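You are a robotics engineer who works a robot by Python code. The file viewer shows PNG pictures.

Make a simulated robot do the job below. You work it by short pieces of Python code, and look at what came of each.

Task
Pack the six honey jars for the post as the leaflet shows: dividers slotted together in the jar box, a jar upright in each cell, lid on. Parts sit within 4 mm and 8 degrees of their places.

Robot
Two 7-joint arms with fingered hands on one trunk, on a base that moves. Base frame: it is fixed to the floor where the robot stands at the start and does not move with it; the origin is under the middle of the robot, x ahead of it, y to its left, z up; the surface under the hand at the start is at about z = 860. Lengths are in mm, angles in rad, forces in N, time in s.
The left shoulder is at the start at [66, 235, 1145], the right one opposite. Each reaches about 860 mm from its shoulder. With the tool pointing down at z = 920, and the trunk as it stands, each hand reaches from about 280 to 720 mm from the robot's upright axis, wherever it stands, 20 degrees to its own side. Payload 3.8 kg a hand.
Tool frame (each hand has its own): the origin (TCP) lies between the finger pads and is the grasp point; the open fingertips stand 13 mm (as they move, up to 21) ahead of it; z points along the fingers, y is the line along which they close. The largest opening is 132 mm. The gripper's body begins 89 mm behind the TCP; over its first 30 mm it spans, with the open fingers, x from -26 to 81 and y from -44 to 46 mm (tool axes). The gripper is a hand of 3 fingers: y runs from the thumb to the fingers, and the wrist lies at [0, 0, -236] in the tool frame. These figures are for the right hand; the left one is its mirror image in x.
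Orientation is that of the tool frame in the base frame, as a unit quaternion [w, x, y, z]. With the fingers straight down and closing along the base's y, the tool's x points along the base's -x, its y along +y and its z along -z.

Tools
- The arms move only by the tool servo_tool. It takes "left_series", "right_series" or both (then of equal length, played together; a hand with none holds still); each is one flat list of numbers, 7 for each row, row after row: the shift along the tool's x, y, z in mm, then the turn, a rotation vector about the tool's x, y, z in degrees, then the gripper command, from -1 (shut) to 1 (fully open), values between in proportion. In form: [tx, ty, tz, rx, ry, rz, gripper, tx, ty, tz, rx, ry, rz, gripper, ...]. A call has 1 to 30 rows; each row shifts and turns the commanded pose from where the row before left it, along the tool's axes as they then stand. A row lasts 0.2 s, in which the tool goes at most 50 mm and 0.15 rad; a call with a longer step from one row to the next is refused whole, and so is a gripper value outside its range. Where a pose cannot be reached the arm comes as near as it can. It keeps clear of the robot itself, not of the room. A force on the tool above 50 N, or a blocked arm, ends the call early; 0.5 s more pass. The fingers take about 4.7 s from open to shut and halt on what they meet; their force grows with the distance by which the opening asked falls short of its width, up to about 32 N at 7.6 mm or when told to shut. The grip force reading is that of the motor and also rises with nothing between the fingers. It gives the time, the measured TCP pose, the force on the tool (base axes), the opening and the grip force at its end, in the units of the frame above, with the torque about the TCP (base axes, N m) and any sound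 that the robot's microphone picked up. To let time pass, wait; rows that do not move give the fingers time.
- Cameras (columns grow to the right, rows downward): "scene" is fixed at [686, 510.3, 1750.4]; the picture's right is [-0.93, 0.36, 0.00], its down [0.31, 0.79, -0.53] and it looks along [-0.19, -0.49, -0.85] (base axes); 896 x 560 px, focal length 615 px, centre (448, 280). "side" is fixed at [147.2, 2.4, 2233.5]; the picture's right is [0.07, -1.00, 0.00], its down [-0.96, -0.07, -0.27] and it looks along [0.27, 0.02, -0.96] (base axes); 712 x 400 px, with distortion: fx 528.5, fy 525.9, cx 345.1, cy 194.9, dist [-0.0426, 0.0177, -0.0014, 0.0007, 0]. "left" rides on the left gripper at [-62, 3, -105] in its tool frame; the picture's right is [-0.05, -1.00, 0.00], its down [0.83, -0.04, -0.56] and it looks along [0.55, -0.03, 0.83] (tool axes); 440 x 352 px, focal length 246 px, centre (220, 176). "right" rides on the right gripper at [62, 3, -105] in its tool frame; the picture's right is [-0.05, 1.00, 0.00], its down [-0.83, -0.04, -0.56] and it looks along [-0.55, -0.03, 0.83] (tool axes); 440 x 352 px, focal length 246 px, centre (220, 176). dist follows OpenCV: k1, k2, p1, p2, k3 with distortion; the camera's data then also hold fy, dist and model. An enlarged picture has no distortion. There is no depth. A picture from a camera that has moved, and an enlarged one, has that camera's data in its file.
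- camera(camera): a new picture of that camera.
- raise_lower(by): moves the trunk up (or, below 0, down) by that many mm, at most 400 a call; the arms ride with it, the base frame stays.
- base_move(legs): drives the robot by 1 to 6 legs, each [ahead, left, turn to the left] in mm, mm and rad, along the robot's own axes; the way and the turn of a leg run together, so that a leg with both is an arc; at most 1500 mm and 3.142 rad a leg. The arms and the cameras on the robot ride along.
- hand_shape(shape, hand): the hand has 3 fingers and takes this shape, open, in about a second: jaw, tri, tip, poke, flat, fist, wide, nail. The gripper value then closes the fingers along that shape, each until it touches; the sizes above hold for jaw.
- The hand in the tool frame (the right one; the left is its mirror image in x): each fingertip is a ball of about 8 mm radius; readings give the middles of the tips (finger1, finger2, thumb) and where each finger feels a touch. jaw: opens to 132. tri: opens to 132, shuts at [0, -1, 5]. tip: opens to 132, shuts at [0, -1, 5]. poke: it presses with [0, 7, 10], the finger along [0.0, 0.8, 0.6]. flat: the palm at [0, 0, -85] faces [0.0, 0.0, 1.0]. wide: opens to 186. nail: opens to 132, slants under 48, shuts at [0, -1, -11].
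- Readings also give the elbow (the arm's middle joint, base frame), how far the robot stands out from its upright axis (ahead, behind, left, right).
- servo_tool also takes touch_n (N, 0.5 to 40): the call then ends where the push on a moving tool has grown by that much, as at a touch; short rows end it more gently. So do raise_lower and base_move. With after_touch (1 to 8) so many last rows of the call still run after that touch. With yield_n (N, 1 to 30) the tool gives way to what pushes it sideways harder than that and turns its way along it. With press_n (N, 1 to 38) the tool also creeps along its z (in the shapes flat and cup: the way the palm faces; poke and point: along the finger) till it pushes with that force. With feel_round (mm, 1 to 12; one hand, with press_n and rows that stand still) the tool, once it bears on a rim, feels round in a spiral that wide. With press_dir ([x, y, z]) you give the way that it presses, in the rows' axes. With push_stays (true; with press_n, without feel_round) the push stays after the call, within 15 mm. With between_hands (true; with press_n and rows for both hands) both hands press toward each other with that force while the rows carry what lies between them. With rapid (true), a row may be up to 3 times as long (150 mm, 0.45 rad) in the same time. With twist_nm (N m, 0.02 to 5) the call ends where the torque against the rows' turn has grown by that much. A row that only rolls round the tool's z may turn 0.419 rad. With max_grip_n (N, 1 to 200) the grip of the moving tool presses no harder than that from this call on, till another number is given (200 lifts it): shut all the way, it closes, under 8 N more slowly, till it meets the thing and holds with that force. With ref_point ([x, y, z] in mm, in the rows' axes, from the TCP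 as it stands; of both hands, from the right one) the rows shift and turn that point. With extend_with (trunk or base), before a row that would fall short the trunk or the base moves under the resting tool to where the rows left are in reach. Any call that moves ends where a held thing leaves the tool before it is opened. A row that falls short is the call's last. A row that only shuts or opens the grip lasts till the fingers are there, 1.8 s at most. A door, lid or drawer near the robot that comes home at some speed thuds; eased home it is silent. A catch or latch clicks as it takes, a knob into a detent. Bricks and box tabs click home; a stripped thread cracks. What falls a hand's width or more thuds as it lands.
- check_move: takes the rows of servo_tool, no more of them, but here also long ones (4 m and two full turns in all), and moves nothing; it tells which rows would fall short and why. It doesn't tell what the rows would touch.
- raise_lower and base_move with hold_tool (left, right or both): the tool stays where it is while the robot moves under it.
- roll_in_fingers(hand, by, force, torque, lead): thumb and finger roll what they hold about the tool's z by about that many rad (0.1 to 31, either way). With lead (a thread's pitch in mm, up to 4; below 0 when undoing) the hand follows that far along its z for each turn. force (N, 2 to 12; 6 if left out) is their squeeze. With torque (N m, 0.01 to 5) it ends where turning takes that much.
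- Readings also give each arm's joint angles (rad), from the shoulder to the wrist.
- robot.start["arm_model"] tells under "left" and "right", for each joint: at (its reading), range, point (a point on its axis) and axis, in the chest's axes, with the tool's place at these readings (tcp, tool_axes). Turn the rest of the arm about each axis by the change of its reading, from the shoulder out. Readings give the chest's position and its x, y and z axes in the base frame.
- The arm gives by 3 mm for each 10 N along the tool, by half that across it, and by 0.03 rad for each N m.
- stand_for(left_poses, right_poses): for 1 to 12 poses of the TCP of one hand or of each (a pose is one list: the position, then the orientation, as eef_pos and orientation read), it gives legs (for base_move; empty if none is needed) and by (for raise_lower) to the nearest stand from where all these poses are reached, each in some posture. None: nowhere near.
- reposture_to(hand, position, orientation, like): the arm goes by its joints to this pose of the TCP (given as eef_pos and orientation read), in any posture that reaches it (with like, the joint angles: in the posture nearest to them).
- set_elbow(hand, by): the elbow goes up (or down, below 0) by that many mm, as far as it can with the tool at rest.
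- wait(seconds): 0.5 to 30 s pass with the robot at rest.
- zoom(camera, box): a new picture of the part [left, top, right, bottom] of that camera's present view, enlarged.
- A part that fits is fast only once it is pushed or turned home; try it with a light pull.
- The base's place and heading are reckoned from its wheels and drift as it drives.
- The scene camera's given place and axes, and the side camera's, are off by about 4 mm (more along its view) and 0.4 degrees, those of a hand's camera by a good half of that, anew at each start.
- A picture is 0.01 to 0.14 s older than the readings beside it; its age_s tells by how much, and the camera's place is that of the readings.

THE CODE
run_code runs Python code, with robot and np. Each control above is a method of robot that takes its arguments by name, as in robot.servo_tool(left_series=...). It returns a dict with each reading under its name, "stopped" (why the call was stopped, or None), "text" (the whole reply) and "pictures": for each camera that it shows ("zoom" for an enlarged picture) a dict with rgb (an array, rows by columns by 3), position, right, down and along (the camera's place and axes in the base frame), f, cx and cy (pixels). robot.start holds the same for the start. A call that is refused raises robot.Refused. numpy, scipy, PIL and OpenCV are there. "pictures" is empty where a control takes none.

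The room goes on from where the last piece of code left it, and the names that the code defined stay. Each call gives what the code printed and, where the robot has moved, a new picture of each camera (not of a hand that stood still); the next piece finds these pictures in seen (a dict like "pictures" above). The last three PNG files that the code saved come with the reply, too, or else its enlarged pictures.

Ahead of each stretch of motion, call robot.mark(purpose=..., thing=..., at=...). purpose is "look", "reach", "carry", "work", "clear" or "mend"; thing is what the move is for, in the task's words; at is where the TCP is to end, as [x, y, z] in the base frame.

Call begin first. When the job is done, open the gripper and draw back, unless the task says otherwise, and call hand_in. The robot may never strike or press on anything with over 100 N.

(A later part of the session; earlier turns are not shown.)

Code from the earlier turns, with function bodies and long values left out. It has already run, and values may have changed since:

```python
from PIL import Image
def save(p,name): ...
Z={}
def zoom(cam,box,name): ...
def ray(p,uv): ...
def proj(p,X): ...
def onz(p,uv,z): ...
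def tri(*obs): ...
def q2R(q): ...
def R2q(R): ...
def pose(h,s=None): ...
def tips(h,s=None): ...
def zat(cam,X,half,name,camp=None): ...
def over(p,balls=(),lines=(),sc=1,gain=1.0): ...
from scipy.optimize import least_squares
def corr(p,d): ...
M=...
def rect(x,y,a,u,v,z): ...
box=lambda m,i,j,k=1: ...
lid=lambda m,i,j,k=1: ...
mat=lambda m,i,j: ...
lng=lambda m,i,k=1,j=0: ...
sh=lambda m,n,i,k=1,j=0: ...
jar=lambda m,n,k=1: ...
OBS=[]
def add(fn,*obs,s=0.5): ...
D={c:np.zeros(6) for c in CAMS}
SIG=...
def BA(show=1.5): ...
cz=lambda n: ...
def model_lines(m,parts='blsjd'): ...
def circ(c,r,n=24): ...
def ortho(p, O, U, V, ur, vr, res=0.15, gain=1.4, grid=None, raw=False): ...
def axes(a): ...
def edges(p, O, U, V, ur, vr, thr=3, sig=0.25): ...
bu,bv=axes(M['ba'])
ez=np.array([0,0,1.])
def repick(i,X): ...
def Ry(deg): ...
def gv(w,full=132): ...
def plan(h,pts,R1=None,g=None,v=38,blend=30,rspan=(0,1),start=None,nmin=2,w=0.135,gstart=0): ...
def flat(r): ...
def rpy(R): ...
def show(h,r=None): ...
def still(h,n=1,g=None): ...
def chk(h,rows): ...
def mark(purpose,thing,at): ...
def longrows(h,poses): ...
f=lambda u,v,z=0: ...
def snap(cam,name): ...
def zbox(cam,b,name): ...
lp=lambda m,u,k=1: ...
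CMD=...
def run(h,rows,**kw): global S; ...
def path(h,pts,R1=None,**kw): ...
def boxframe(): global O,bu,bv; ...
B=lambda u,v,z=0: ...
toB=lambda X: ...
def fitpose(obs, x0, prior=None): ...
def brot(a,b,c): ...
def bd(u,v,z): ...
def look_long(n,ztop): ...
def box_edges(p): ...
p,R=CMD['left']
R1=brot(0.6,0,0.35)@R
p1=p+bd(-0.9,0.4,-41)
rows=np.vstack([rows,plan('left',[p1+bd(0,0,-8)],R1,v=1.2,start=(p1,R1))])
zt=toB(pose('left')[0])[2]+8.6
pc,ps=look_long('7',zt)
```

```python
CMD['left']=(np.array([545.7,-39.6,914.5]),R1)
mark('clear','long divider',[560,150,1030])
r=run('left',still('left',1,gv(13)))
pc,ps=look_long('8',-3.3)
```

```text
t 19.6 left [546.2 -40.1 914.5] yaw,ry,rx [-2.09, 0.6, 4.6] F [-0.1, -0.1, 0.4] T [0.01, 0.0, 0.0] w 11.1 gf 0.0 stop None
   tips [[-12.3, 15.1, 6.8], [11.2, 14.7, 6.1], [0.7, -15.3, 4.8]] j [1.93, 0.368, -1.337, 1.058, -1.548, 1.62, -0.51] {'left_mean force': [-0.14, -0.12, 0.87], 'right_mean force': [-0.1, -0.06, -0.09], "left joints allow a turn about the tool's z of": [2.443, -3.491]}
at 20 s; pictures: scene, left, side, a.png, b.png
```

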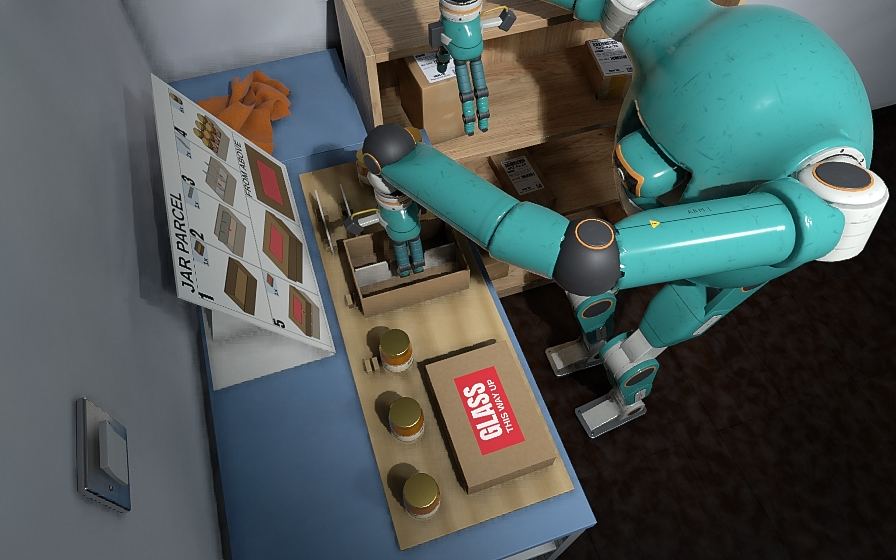

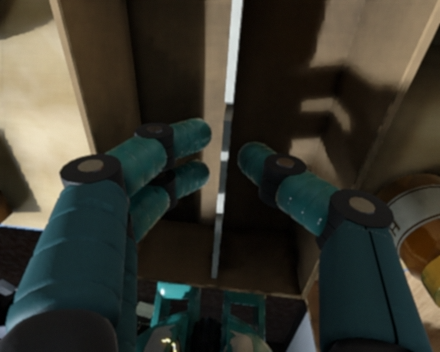

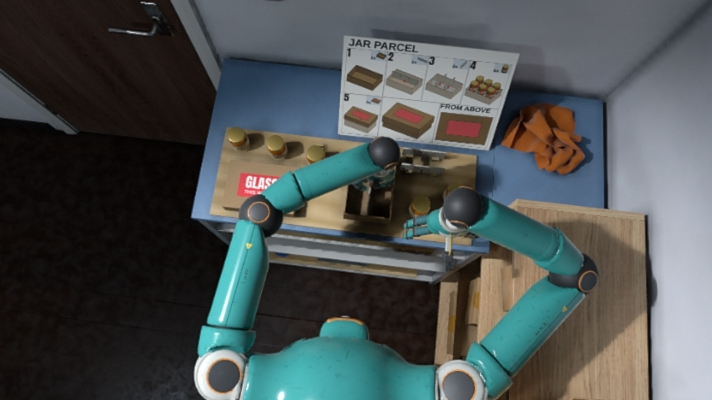

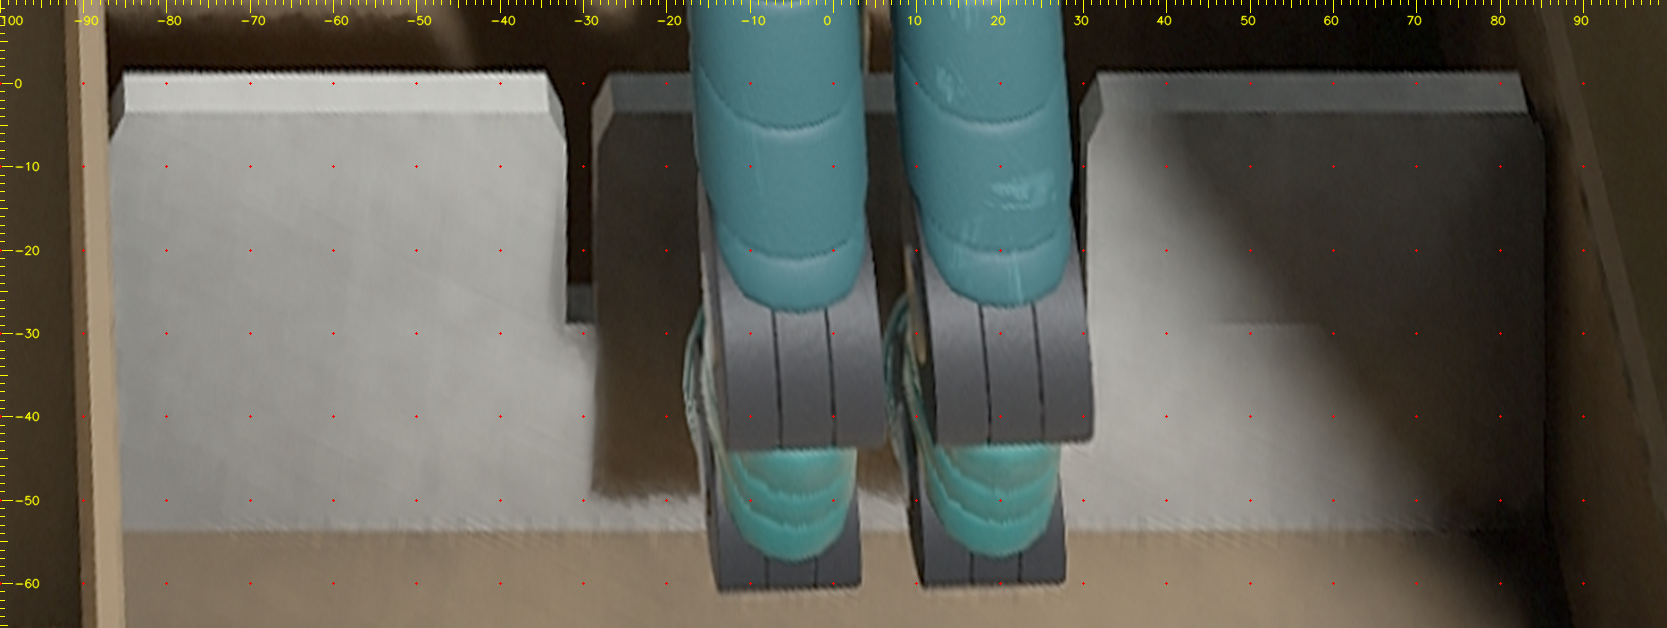

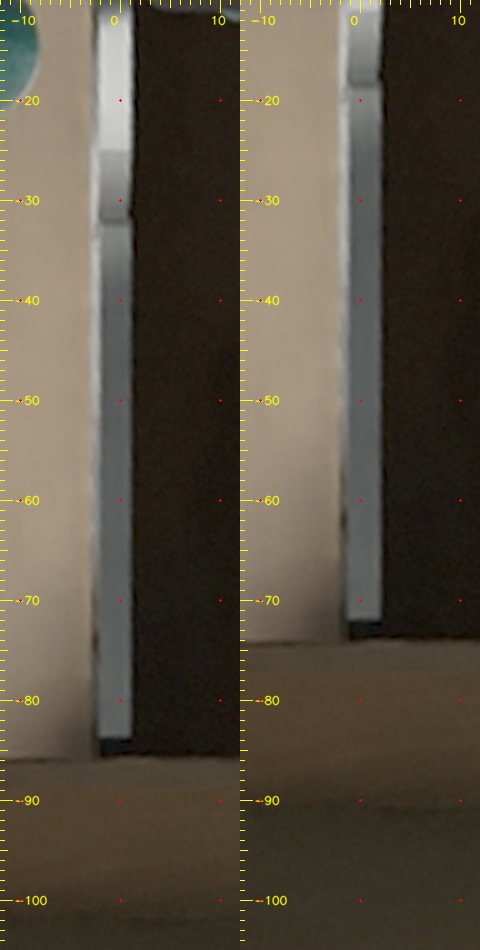

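```python
p,R=CMD['left']
mark('clear','long divider',[650.7,322.1,985])
rows=path('left',[[p[0],p[1],p[2]+10]],v=5,g=gv(62))[:2]
st=(p+R@rows[:,:3].sum(0),R)
rows=np.vstack([rows,plan('left',[[p[0],p[1],1000],[650.7,322.1,985]],Ry(-47.7),g=gv(62),v=36,blend=[(45,70)],rspan=(0.15,0.95),start=st)])
r=run('left',rows)
su,sv=axes(M['s1a']);gp=sh(M,'s1',0)-25.5*su+0.5*sv;gp[2]=907.5;print(gp)
mark('reach','short divider',gp)
rows=path('right',[[gp[0],gp[1],1010],[gp[0],gp[1],945]],Ry(87.2),g=gv(24),v=20,blend=[(110,50)],rspan=(0,0.85),w=0.12)
print(len(rows));r=run('right',rows);print(r['right_elbow'])
```

```text
t 23.4 left [651.8 321.9 982.9] yaw,ry,rx [-47.65, 0.15, -0.06] F [-0.7, 0.2, 0.2] T [0.01, -0.02, -0.03] w 61.9 gf 0.0 stop None
   tips [[-11.9, 38.8, 4.9], [11.8, 38.9, 4.7], [0.5, -39.5, 5.3]] j [1.848, 0.925, -1.241, 0.771, -1.536, 1.695, -2.147] {"left joints allow a turn about the tool's z of": [0.873, -5.061]}
[ 603.7 -201.5  907.5]
17
t 27.3 right [ 603.  -202.1  945.6] yaw,ry,rx [86.92, -0.07, -0.25] F [0.6, 0.3, 1.1] T [0.01, -0.01, 0.02] w 24.4 gf 0.1 stop None
   tips [[12.5, 20.2, 5.1], [-11.7, 19.8, 4.6], [-0.2, -21.4, 3.3]] j [1.735, 0.902, -1.134, 1.237, 1.55, -1.674, -2.377] {"right joints allow a turn about the tool's z of": [5.411, -0.524]}
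[361.7, -371.9, 1151.5]
at 27 s; pictures: scene, right, left, side
```

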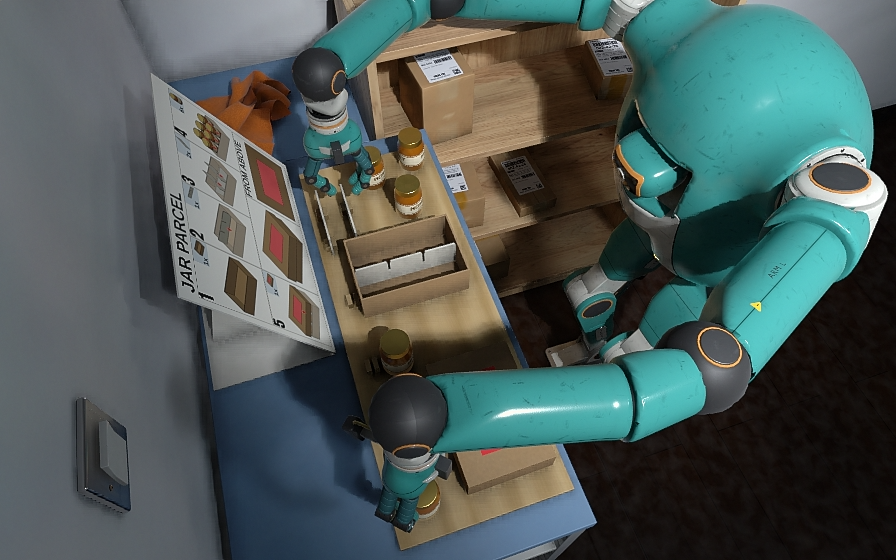

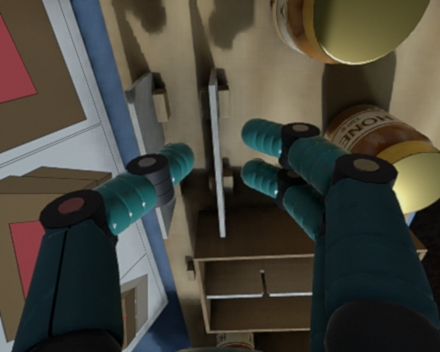

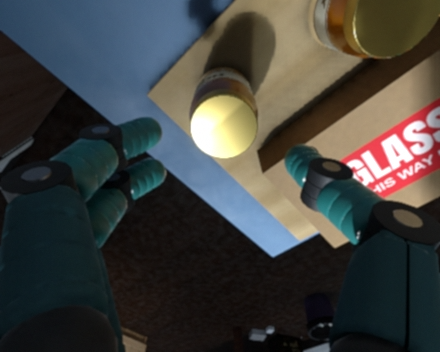

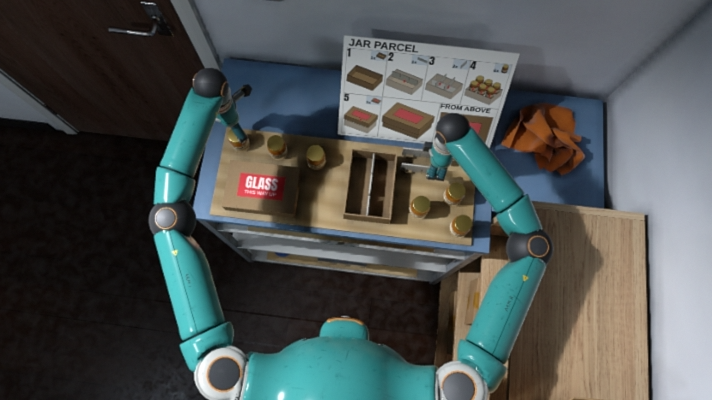

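```python
snap('right','r9');zbox('right',[150,50,290,162],'r9a');zbox('right',[150,140,290,252],'r9b');zbox('right',[180,240,320,352],'r9c')
T9=tips('right');L=model_lines(M,'bs')
Image.fromarray(np.hstack([over(cz(n),[(t,8) for t in T9],L,sc=1.5,gain=1.5) for n in ['r9a','r9b','r9c']])).save('a.png')
zat('scene',B(0,0,-20),45,'c9');zat('side',B(0,0,0),38,'s9');pc,ps=cz('c9'),cz('s9')
Image.fromarray(ortho(pc,B(0,2.1),-bu,ez,(-100,100),(-62,10),res=0.12)).save('b.png')
print('slots',[edges(pc,B(0,2.1),bu,ez,(a-6,a+6),(-20,-10),thr=30) for a in (-29,29)])
print('top',[edges(ps,B(0,0,-3.5),bv,bu,(-5,5),(a-10,a+10),thr=20) for a in (-65,-45,0,45,65)])
print('top scene',[edges(pc,B(0,0,-3.5),bv,bu,(-5,5),(a-10,a+10),thr=10) for a in (-65,-45,0,45,65)])
box_edges(ps);box_edges(pc)
zat('scene',T9.mean(0),40,'c9t');Image.fromarray(over(cz('c9t'),[(t,8) for t in T9],L,sc=1.5,gain=1.5)).save('c.png')
```

```text
slots [[(-30.4, -178), (-26.8, 242)], [(28.5, -186), (32.1, 236)]]
top [[(-1.2, 209), (2.6, -89)], [(-1.2, 207), (2.6, -84)], [(-1.2, 199), (2.6, -83)], [(-1.2, 191), (2.6, -92)], [(-1.2, 187), (2.5, -100)]]
top scene [[(-1.0, 284), (-0.2, -16), (2.2, -48)], [(-1.0, 268), (-0.1, -16), (2.1, -33)], [(-1.0, 256), (-0.2, -13), (2.2, -29)], [(-0.9, 232), (-0.1, -12), (2.2, -33)], [(-0.9, 243), (-0.1, -13), (2.2, -42)]]
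  end -1 [[(-89.8, 85), (-86.9, -74)], [(-89.7, 90), (-86.7, -122)]]
  side -1 [[(-60.5, 137), (-59.5, -13), (-58.1, 21), (-57.2, -50), (-54.3, -10)], [(-60.7, 115), (-59.6, -11), (-58.3, 15), (-57.4, -46), (-55.5, -20)]]
  end 1 [[(87.0, 62), (90.4, 10)], [(87.1, 59), (90.5, 11)]]
  side 1 [[(56.2, 36), (58.1, 98), (60.8, -23)], [(56.0, 23), (57.9, 87), (60.5, -10)]]
  end -1 [[(-89.5, -38), (-87.1, -43), (-86.3, -110)], [(-87.1, -51), (-86.3, -101)]]
  side -1 [[(-62.6, 20), (-60.7, 38), (-58.2, 24), (-57.1, -51)], [(-62.6, -18), (-60.8, 155), (-58.3, 19), (-57.2, -46)]]
  end 1 [[(87.2, 58), (90.3, -95)], [(87.2, 41), (90.3, -109), (91.9, -53)]]
  side 1 [[(57.9, 170), (60.5, -19)], [(57.8, 145), (60.4, -22)]]
at 27 s; pictures: a.png, b.png, c.png
```

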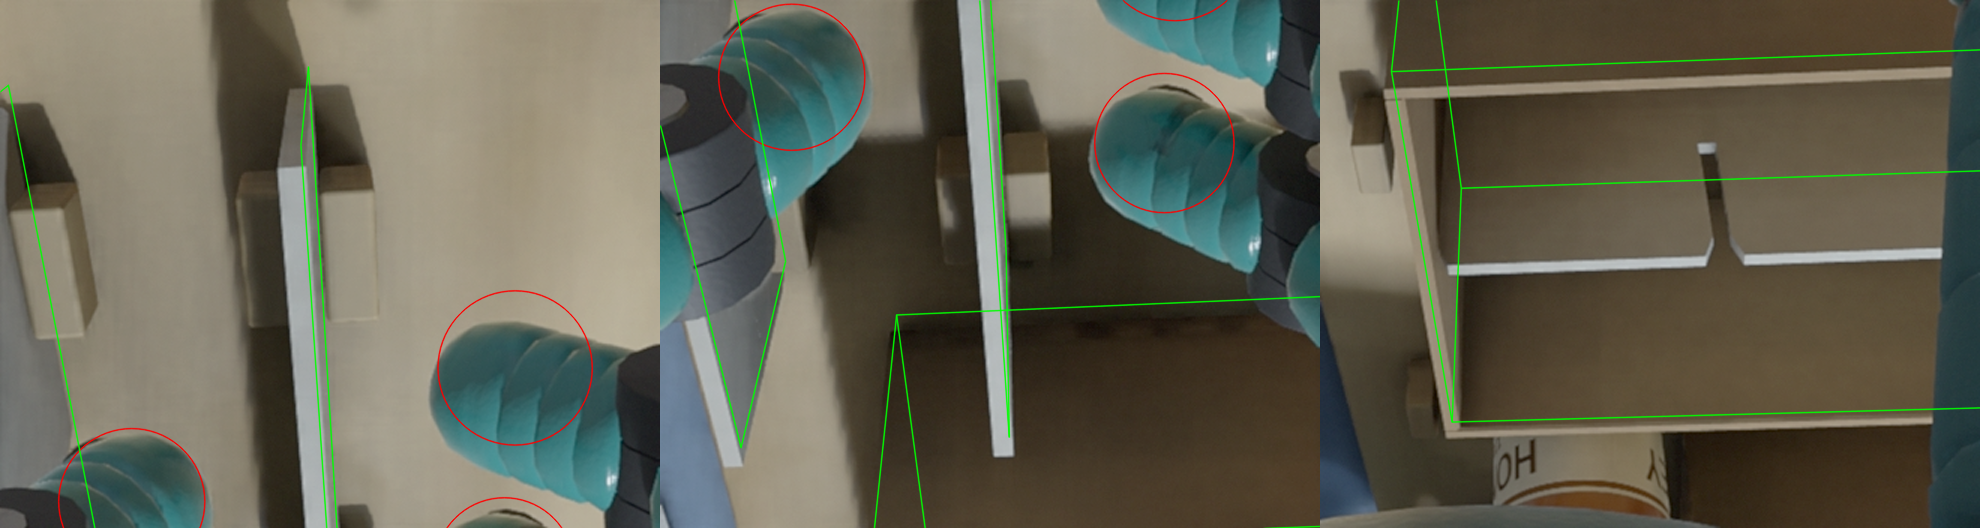

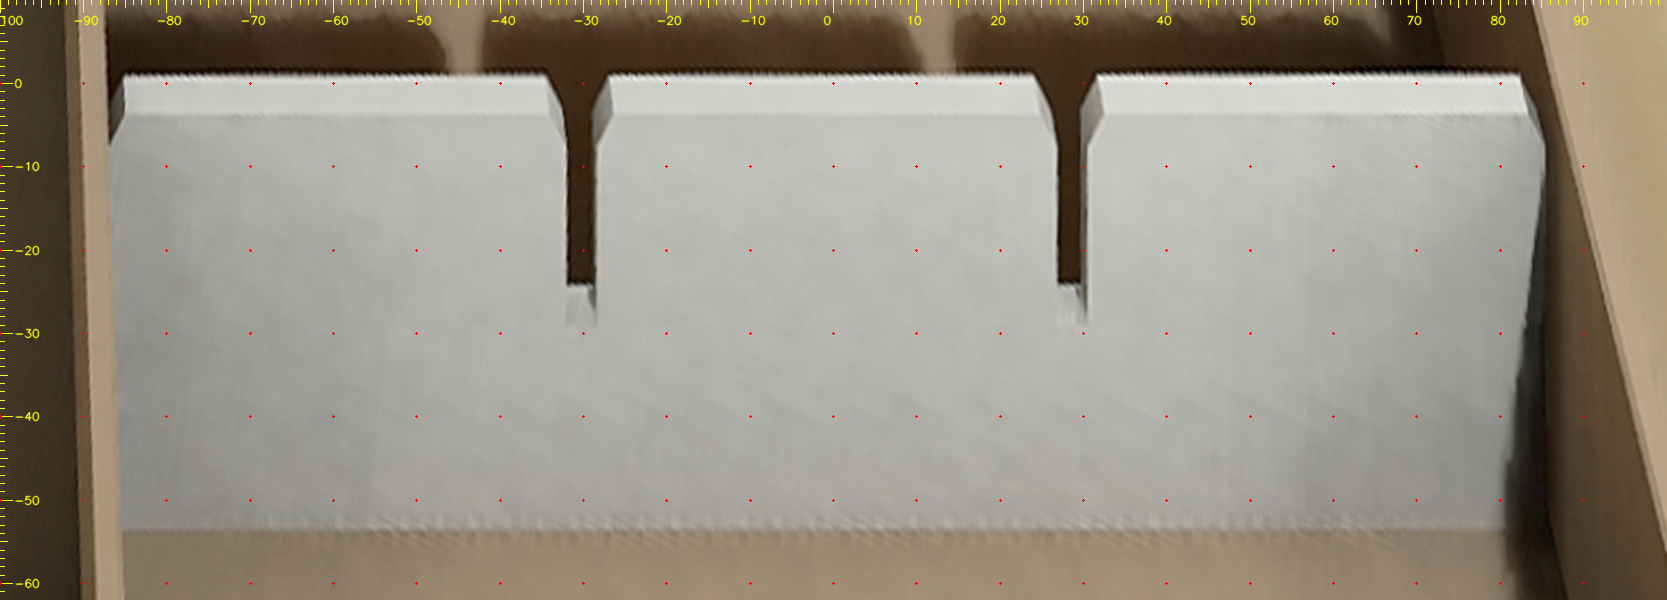

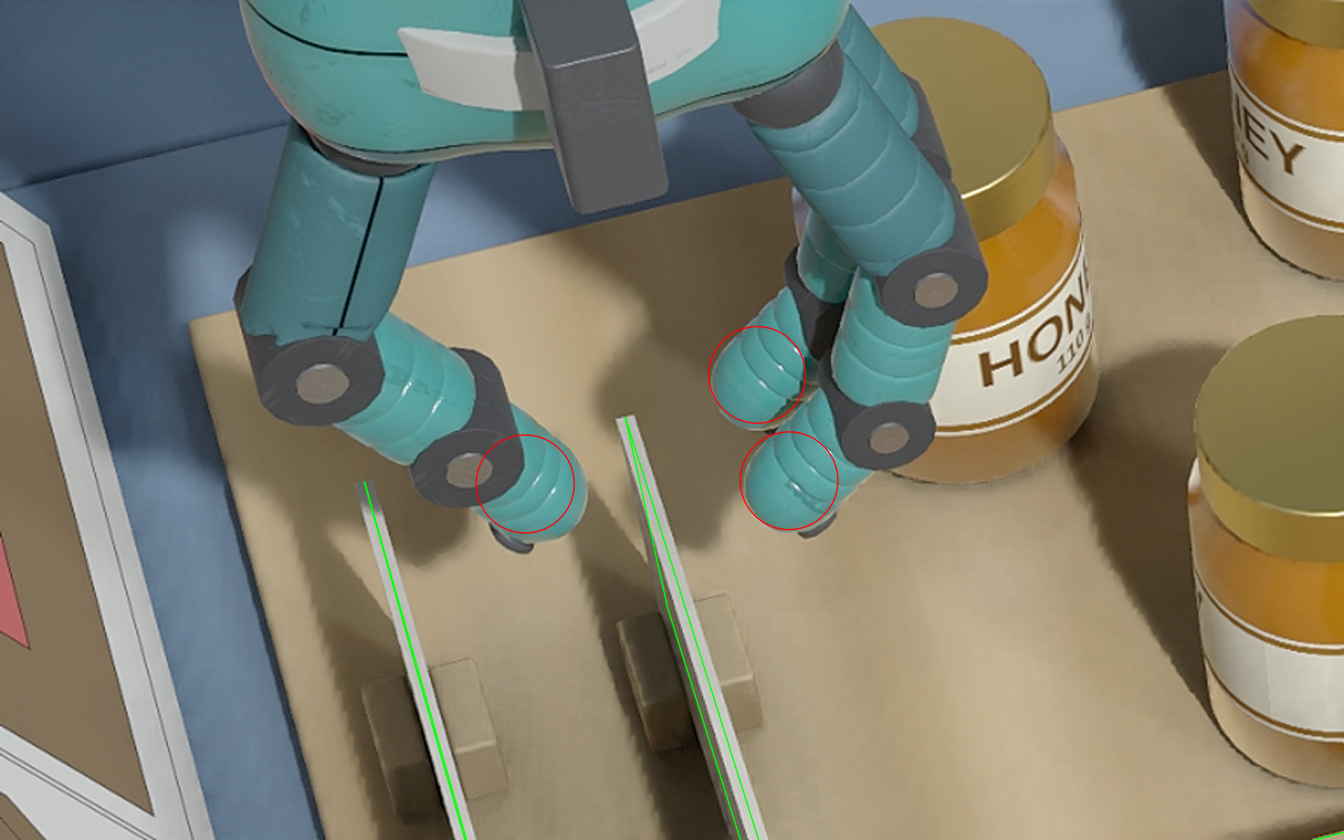

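```python
def fitcam(cam,obs,w0=1.0):
    old=[(Z[n],uv,fn(M),s*2/w0) for fn,n,uv,s in OBS if Z[n]['cam']==cam]
    def res(d):
        r=[]
        for p,uv,X,s in obs+old:
            q=corr(p,d);r+=list((proj(q,X)-uv)*((X-q['position'])@q['along'])/q['f']/s)
        return np.r_[r,d/SIG[cam]]
    o=least_squares(res,D[cam],loss='soft_l1');D[cam]=o.x;print(np.round(o.x,2).tolist(),o.fun[:2*len(obs)])
A=lambda x,y,k=1.5:np.array([x,y])/k
fitcam('right',[(Z['r9a'],A(292,167),sh(M,'s1',-1),.3),(Z['r9a'],A(298,89),sh(M,'s1',-1,0.08),.5),(Z['r9b'],A(343,456),sh(M,'s1',1),.3),(Z['r9b'],A(73,466),sh(M,'s2',1),.3),(Z['r9c'],A(64,90),B(90.3,-60.5),.3),(Z['r9c'],A(126,438),B(90.3,60.7),.3),
 (Z['r9a'],A(507,398),T9[0],.8),(Z['r9b'],A(500,158),T9[1],.8),(Z['r9b'],A(139,86),T9[2],.8)])
gp[0]+=0.6
r=run('right',path('right',[gp],Ry(87.3),g=gv(16),v=14))
r=run('right',still('right',1,-1),max_grip_n=18)
pg,Rg=pose('right');SH_T=Rg.T@(sh(M,'s1',0)-pg);print(SH_T,r['right_elbow'])
```

```text
[1.69, -1.44, -0.43, -0.5, -0.1, -0.06] [-0.2 -0.8  1.  -1.9  0.6 -0.4  0.4 -0.3 -0.3 -0.2  1.1 -3.6  0.2 -0.4 -0.2  1.7 -2.7  2.5]
t 28.5 right [ 602.4 -201.6  906.1] yaw,ry,rx [87.41, -0.08, -0.24] F [-0.5, 0.0, 0.0] T [0.0, 0.01, 0.0] w 15.5 gf 0.1 stop None
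   tips [[12.2, 15.6, 4.5], [-11.7, 16.7, 4.9], [-0.1, -16.6, 3.7]] j [1.674, 0.887, -1.143, 1.243, 1.515, -1.616, -2.384] {"right joints allow a turn about the tool's z of": [5.411, -0.524]}
t 29.7 right [ 602.5 -201.7  906.3] yaw,ry,rx [87.41, -0.08, -0.24] F [0.0, 0.5, -0.1] T [0.02, 0.0, -0.01] w 0.0 gf 18.3 stop None
   tips [[12.0, 7.2, 4.9], [-12.1, 8.0, 4.5], [0.6, -7.9, 3.7]] j [1.674, 0.888, -1.143, 1.243, 1.515, -1.616, -2.384] {'left_mean force': [-0.17, -0.13, 0.11], 'right_mean force': [0.01, -0.07, -0.03], 'right_touch': [[11.6, 2.6, 4.5], [-11.9, 2.1, 5.4], [-0.1, -1.0, 3.7]], "right joints allow a turn about the tool's z of": [5.411, -0.524]}
[-25.7  -1.8 -11.7] [358.1, -370.2, 1133.6]
at 30 s; pictures: scene, right, side
```

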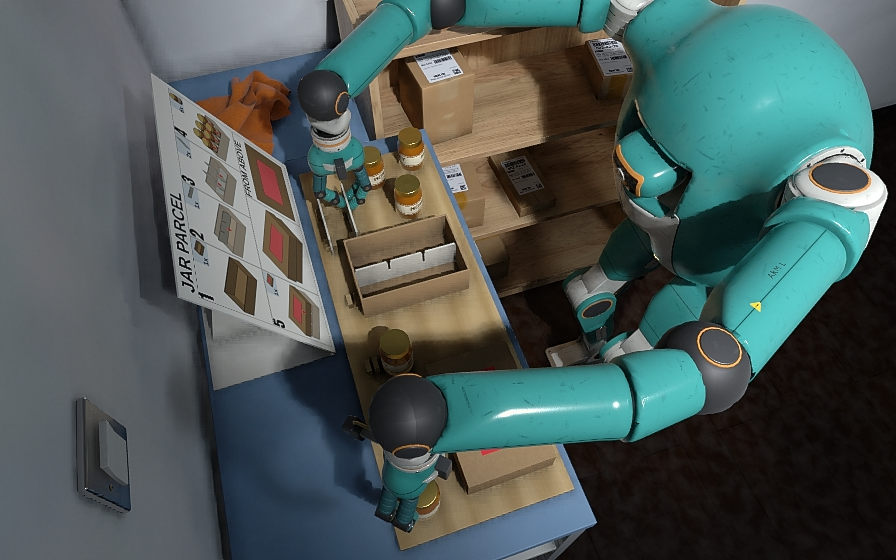

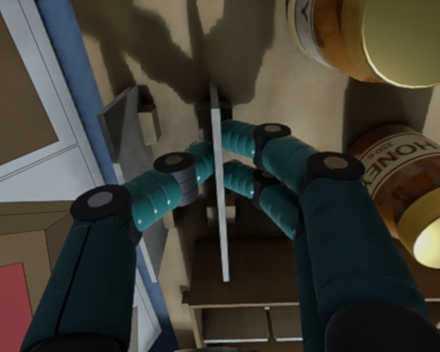

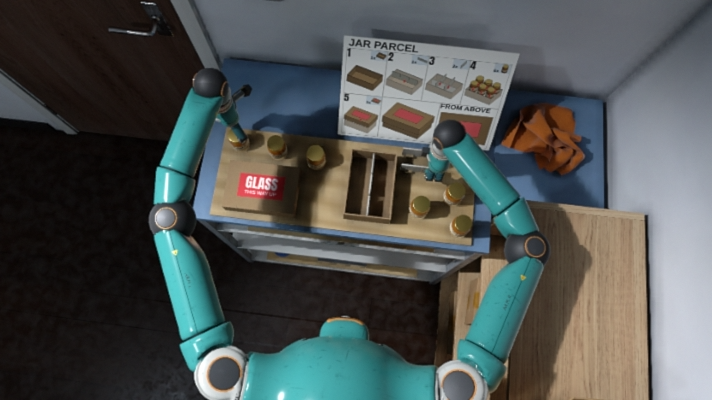

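```python
p,R=CMD['right'];t=B(30.8,-25.2,45.5)
mark('carry','short divider',B(30.3,-25.2,-15))
rows=path('right',[[p[0],p[1],994],[t[0],t[1],994],t],brot(0,3.5,0)@Ry(87.3),v=24,blend=[(20,35),(35,18)],rspan=(0.3,0.85))
r=run('right',rows)
def look_short(n,u,zt,tilt=0):
    zat('scene',B(u,0,zt-25),42,'c'+n);zat('side',B(u,0,zt-25),20,'s'+n);snap('right','r'+n);zbox('right',[165,60,275,148],'ra'+n);zbox('right',[165,205,275,293],'rb'+n)
    pc,ps=cz('c'+n),cz('s'+n)
    Image.fromarray(over(pc,sc=1.5,gain=1.4)).save('a.png')
    Image.fromarray(over(ps,sc=2,gain=1.5)).save('b.png')
    Image.fromarray(np.hstack([over(cz(k+n),sc=2,gain=1.5) for k in ('ra','rb')])).save('c.png')
    print('tcp',toB(pose('right')[0]),'cmd',toB(CMD['right'][0]))
    return pc,ps
pc,ps=look_short('10',30,57)
```

```text
t 32.5 right [574.7 -67.2 971.3] yaw,ry,rx [87.48, 3.57, 0.08] F [-0.2, -0.7, 1.0] T [0.01, 0.0, 0.02] w 0.0 gf 17.6 stop None
   tips [[11.9, 6.2, 4.4], [-12.1, 8.0, 4.5], [-0.2, -7.3, 3.7]] j [1.859, 0.635, -1.141, 1.147, 1.602, -1.756, -2.178] {'right_touch': [[12.2, 2.3, 4.4], [-11.7, 2.4, 3.5], [-0.2, -1.2, 4.2]], "right joints allow a turn about the tool's z of": [5.236, -0.698]}
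tcp [ 30.3 -25.4  45.5] cmd [ 30.8 -25.2  45.5]
at 33 s; pictures: scene, right, side, a.png, b.png, c.png
```

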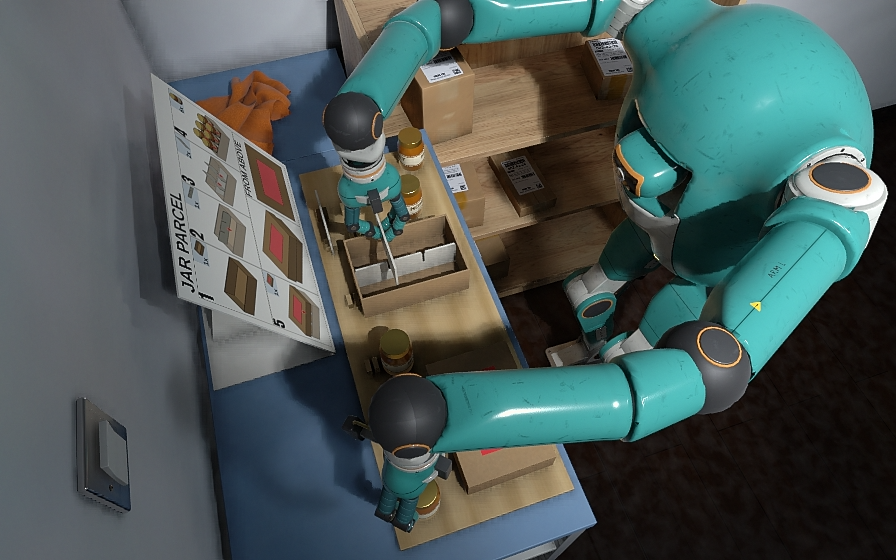

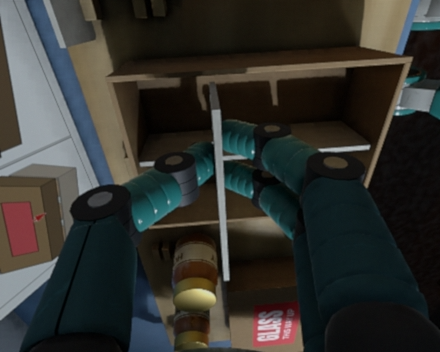

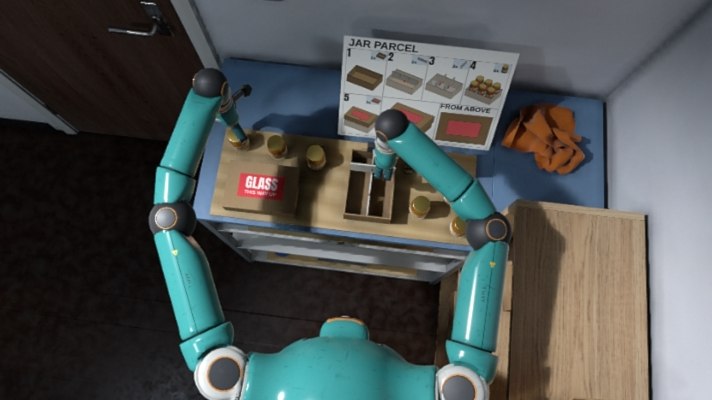

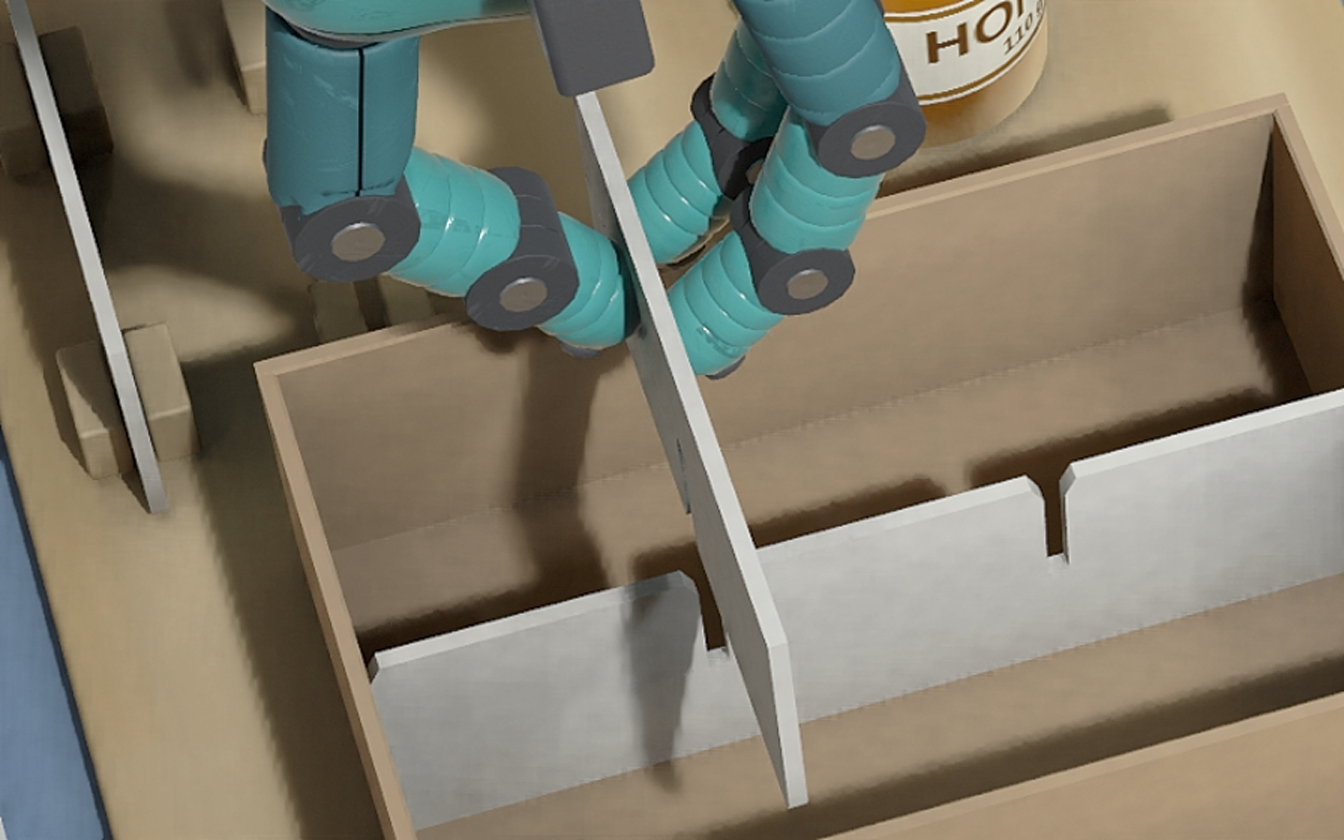

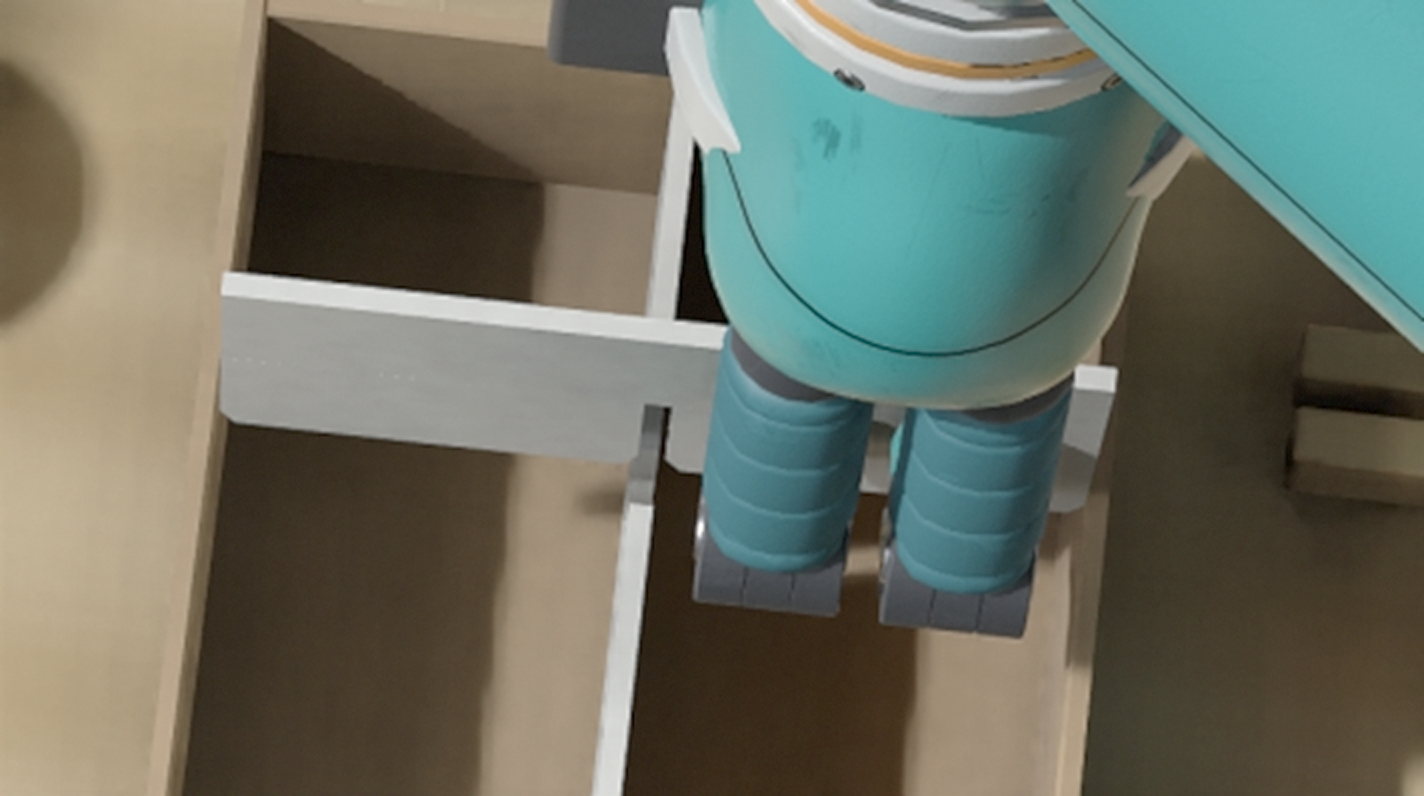

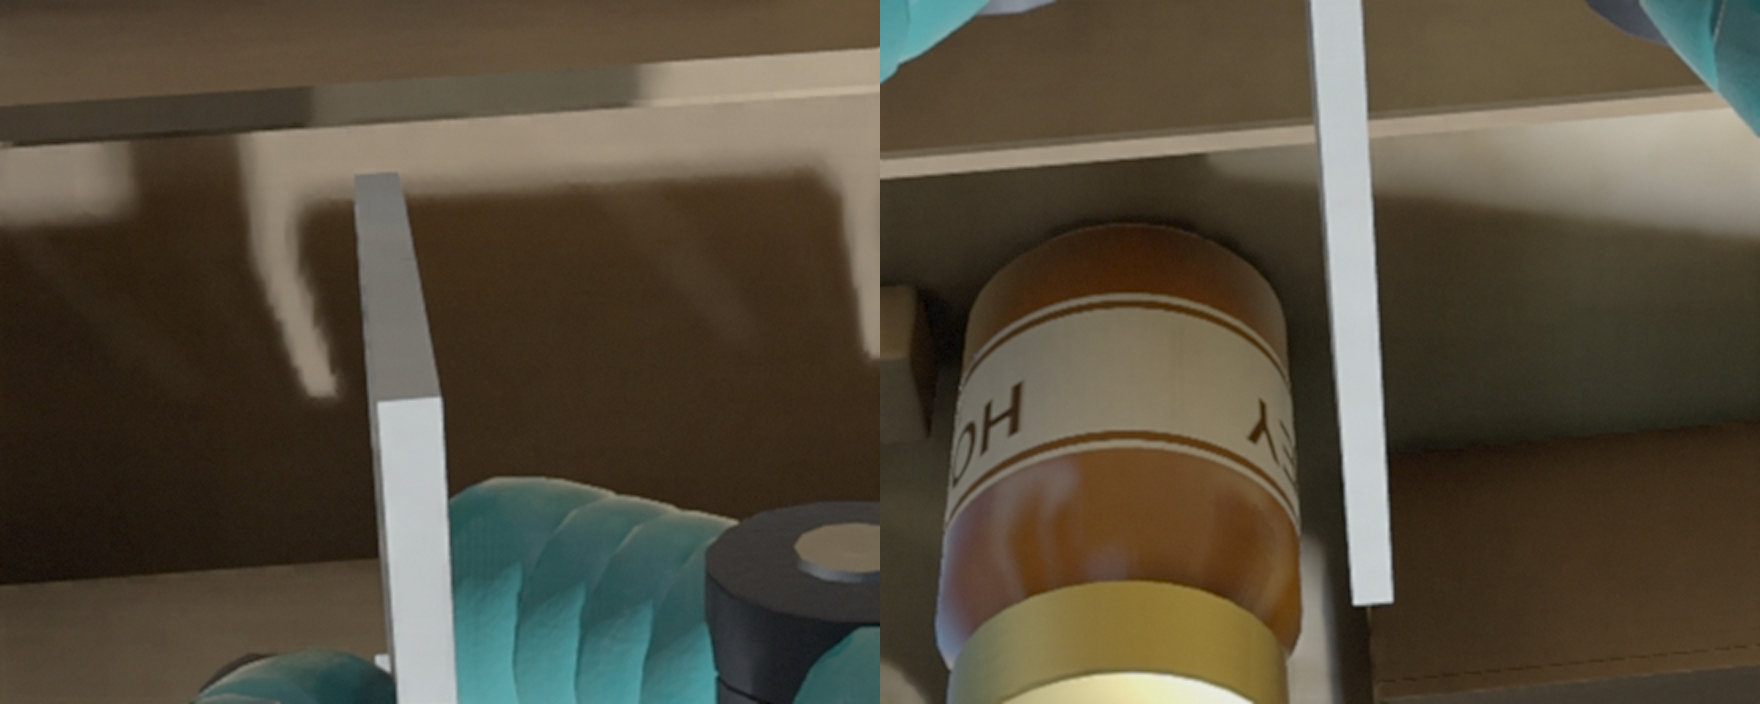

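```python
h_=56.75
obs=[(pc,A(777,645),(0,h_,0)),(pc,A(797,805),(0,h_,-46)),(pc,A(586,96),(0,-h_,0))][:2]
obs+=[(ps,A(223,283,2),(0,h_,0)),(ps,A(1116,381,2),(0,-h_,0)),(ps,A(219,410,2),(-1.5,h_,-46)),(ps,A(1087,505,2),(-1.5,-h_,-46)),(ps,A(657.5,406,2),(-1.5,0,-25))]
x=fitpose(obs,[30,0,57,0,0,0],prior=[9,9,9,.3,9,9])
obs2=[(cz('ra10'),A(410,399,2),(0,-h_,0)),(cz('ra10'),A(376,174,2),(0,-h_,-46)),(cz('rb10'),A(1373-880,603,2),(0,h_,0))]
x2=fitpose(obs2,[30,0,57,0,0,0],prior=[9,9,1,.3,9,9])
print('top u',[edges(pc,B(0,0,x[2]),bu,bv,(25,38),(a-5,a+5),thr=12) for a in (-45,0,25,45)])
print('side v',[[edges(ps,B(x[0]-1.5-0.02*0,0,x[2]),bv,ez,(a-4,a+4),w,thr=25) for a in (-56.5,0,57)] for w in ((-12,-2),(-42,-30))])
```

```text
pose [29.88, 0.59, 56.89, -0.3, 0.12, 0.16] res [-0.02, 0.02, 0.17, 0.01, 0.12, 0.02, 0.13, 0.05, 0.06, -0.12, -0.42, -0.07, 0.19, -0.01, -0.0, 0.02, -0.0, -0.3, 0.0, 0.01]
pose [29.05, 1.57, 55.03, -0.08, -0.1, 0.18] res [0.0, 0.05, -0.01, -0.17, 0.02, 0.22, -0.03, 0.05, -0.59, -0.08, -0.0, 0.01]
top u [[(28.3, 111), (31.5, -169)], [(28.2, 133), (31.4, -195), (36.4, 18)], [(28.2, 144), (31.3, -185), (36.3, 54)], [(28.2, 42), (31.3, -190), (36.3, -93)]]
side v [[[(-56.0, 86)], [], []], [[(-56.4, 26)], [(-1.3, -144), (-0.4, 64), (2.2, 76)], [(57.1, -53), (57.8, 53)]]]
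at 33 s; pictures: none, as the robot has not moved
```

```python
p,R=CMD['right'];R1=brot(0.15,0,-0.1)@R
rows=path('right',[p+bd(0.5,0.1,-3),p+bd(0.5,0.1,-29)],R1,v=3,blend=2,rspan=(0,0.3))
r=run('right',rows,touch_n=1.5)
def meas_short(u,zt):
    print('top u',[edges(pc,B(0,0,zt),bu,bv,(u-5,u+5),(a-5,a+5),thr=12) for a in (0,25,45)])
    print('side v',[[edges(ps,B(u-1.5,0,zt),bv,ez,(a-4,a+4),w,thr=25) for a in (-56.5,0,57)] for w in ((-12,-2),(-34,-28))])
    print('long v',[edges(ps,B(0,0,-3.5),bv,bu,(-5,5),(a-6,a+6),thr=20) for a in (-70,-5,70)],[edges(pc,B(0,0,-3.5),bv,bu,(-5,5),(a-6,a+6),thr=25) for a in (-60,0,70)])
pc,ps=look_short('11',30,28);meas_short(30.3,toB(pose('right')[0])[2]+11.4);box_edges(pc)
```

```text
t 35.2 right [574.3 -66.4 940.7] yaw,ry,rx [87.48, 3.57, 0.08] F [1.0, -0.2, 0.1] T [0.0, -0.02, 0.03] w 0.0 gf 17.2 stop None
   tips [[11.9, 6.2, 4.4], [-12.1, 8.0, 4.5], [-0.2, -7.3, 3.7]] j [1.812, 0.628, -1.15, 1.161, 1.571, -1.714, -2.178] {'right_touch': [[11.1, 1.5, 4.3], [-12.5, 2.1, 4.7], [0.4, -0.3, 4.5]], "right joints allow a turn about the tool's z of": [5.061, -0.698]}
tcp [ 29.8 -24.6  14.9] cmd [ 31.3 -25.1  16.5]
top u [[(28.5, 136), (31.6, -206)], [(28.4, 79), (31.5, -185), (34.8, -29)], [(28.4, 86), (31.5, -196)]]
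side v [[[(-56.2, 95)], [], [(57.2, -50), (57.9, 53)]], [[(-59.6, -42), (-58.0, -52)], [(-1.4, -119), (2.1, 135)], [(57.0, -42), (58.2, 101)]]]
long v [[], [(-1.0, 221), (2.8, -71)], [(-1.7, -20), (-0.9, 32), (2.8, -86)]] [[(-0.9, 280), (2.3, -40)], [(-0.8, 221)], [(-0.8, 245), (2.3, -45)]]
  end -1 [[(-93.7, 24), (-89.6, -38), (-87.2, -45), (-86.4, -118)], []]
  side -1 [[(-61.9, 20), (-60.6, 43), (-58.1, 23), (-57.0, -48)], [(-63.6, -16), (-59.1, 27), (-58.3, -15)]]
  end 1 [[(87.2, 51), (90.3, -88)], [(87.2, 39), (90.3, -108), (91.9, -50)]]
  side 1 [[(58.0, 21)], [(57.8, 149), (60.4, -36)]]
at 35 s; pictures: scene, right, side, a.png, b.png, c.png
```

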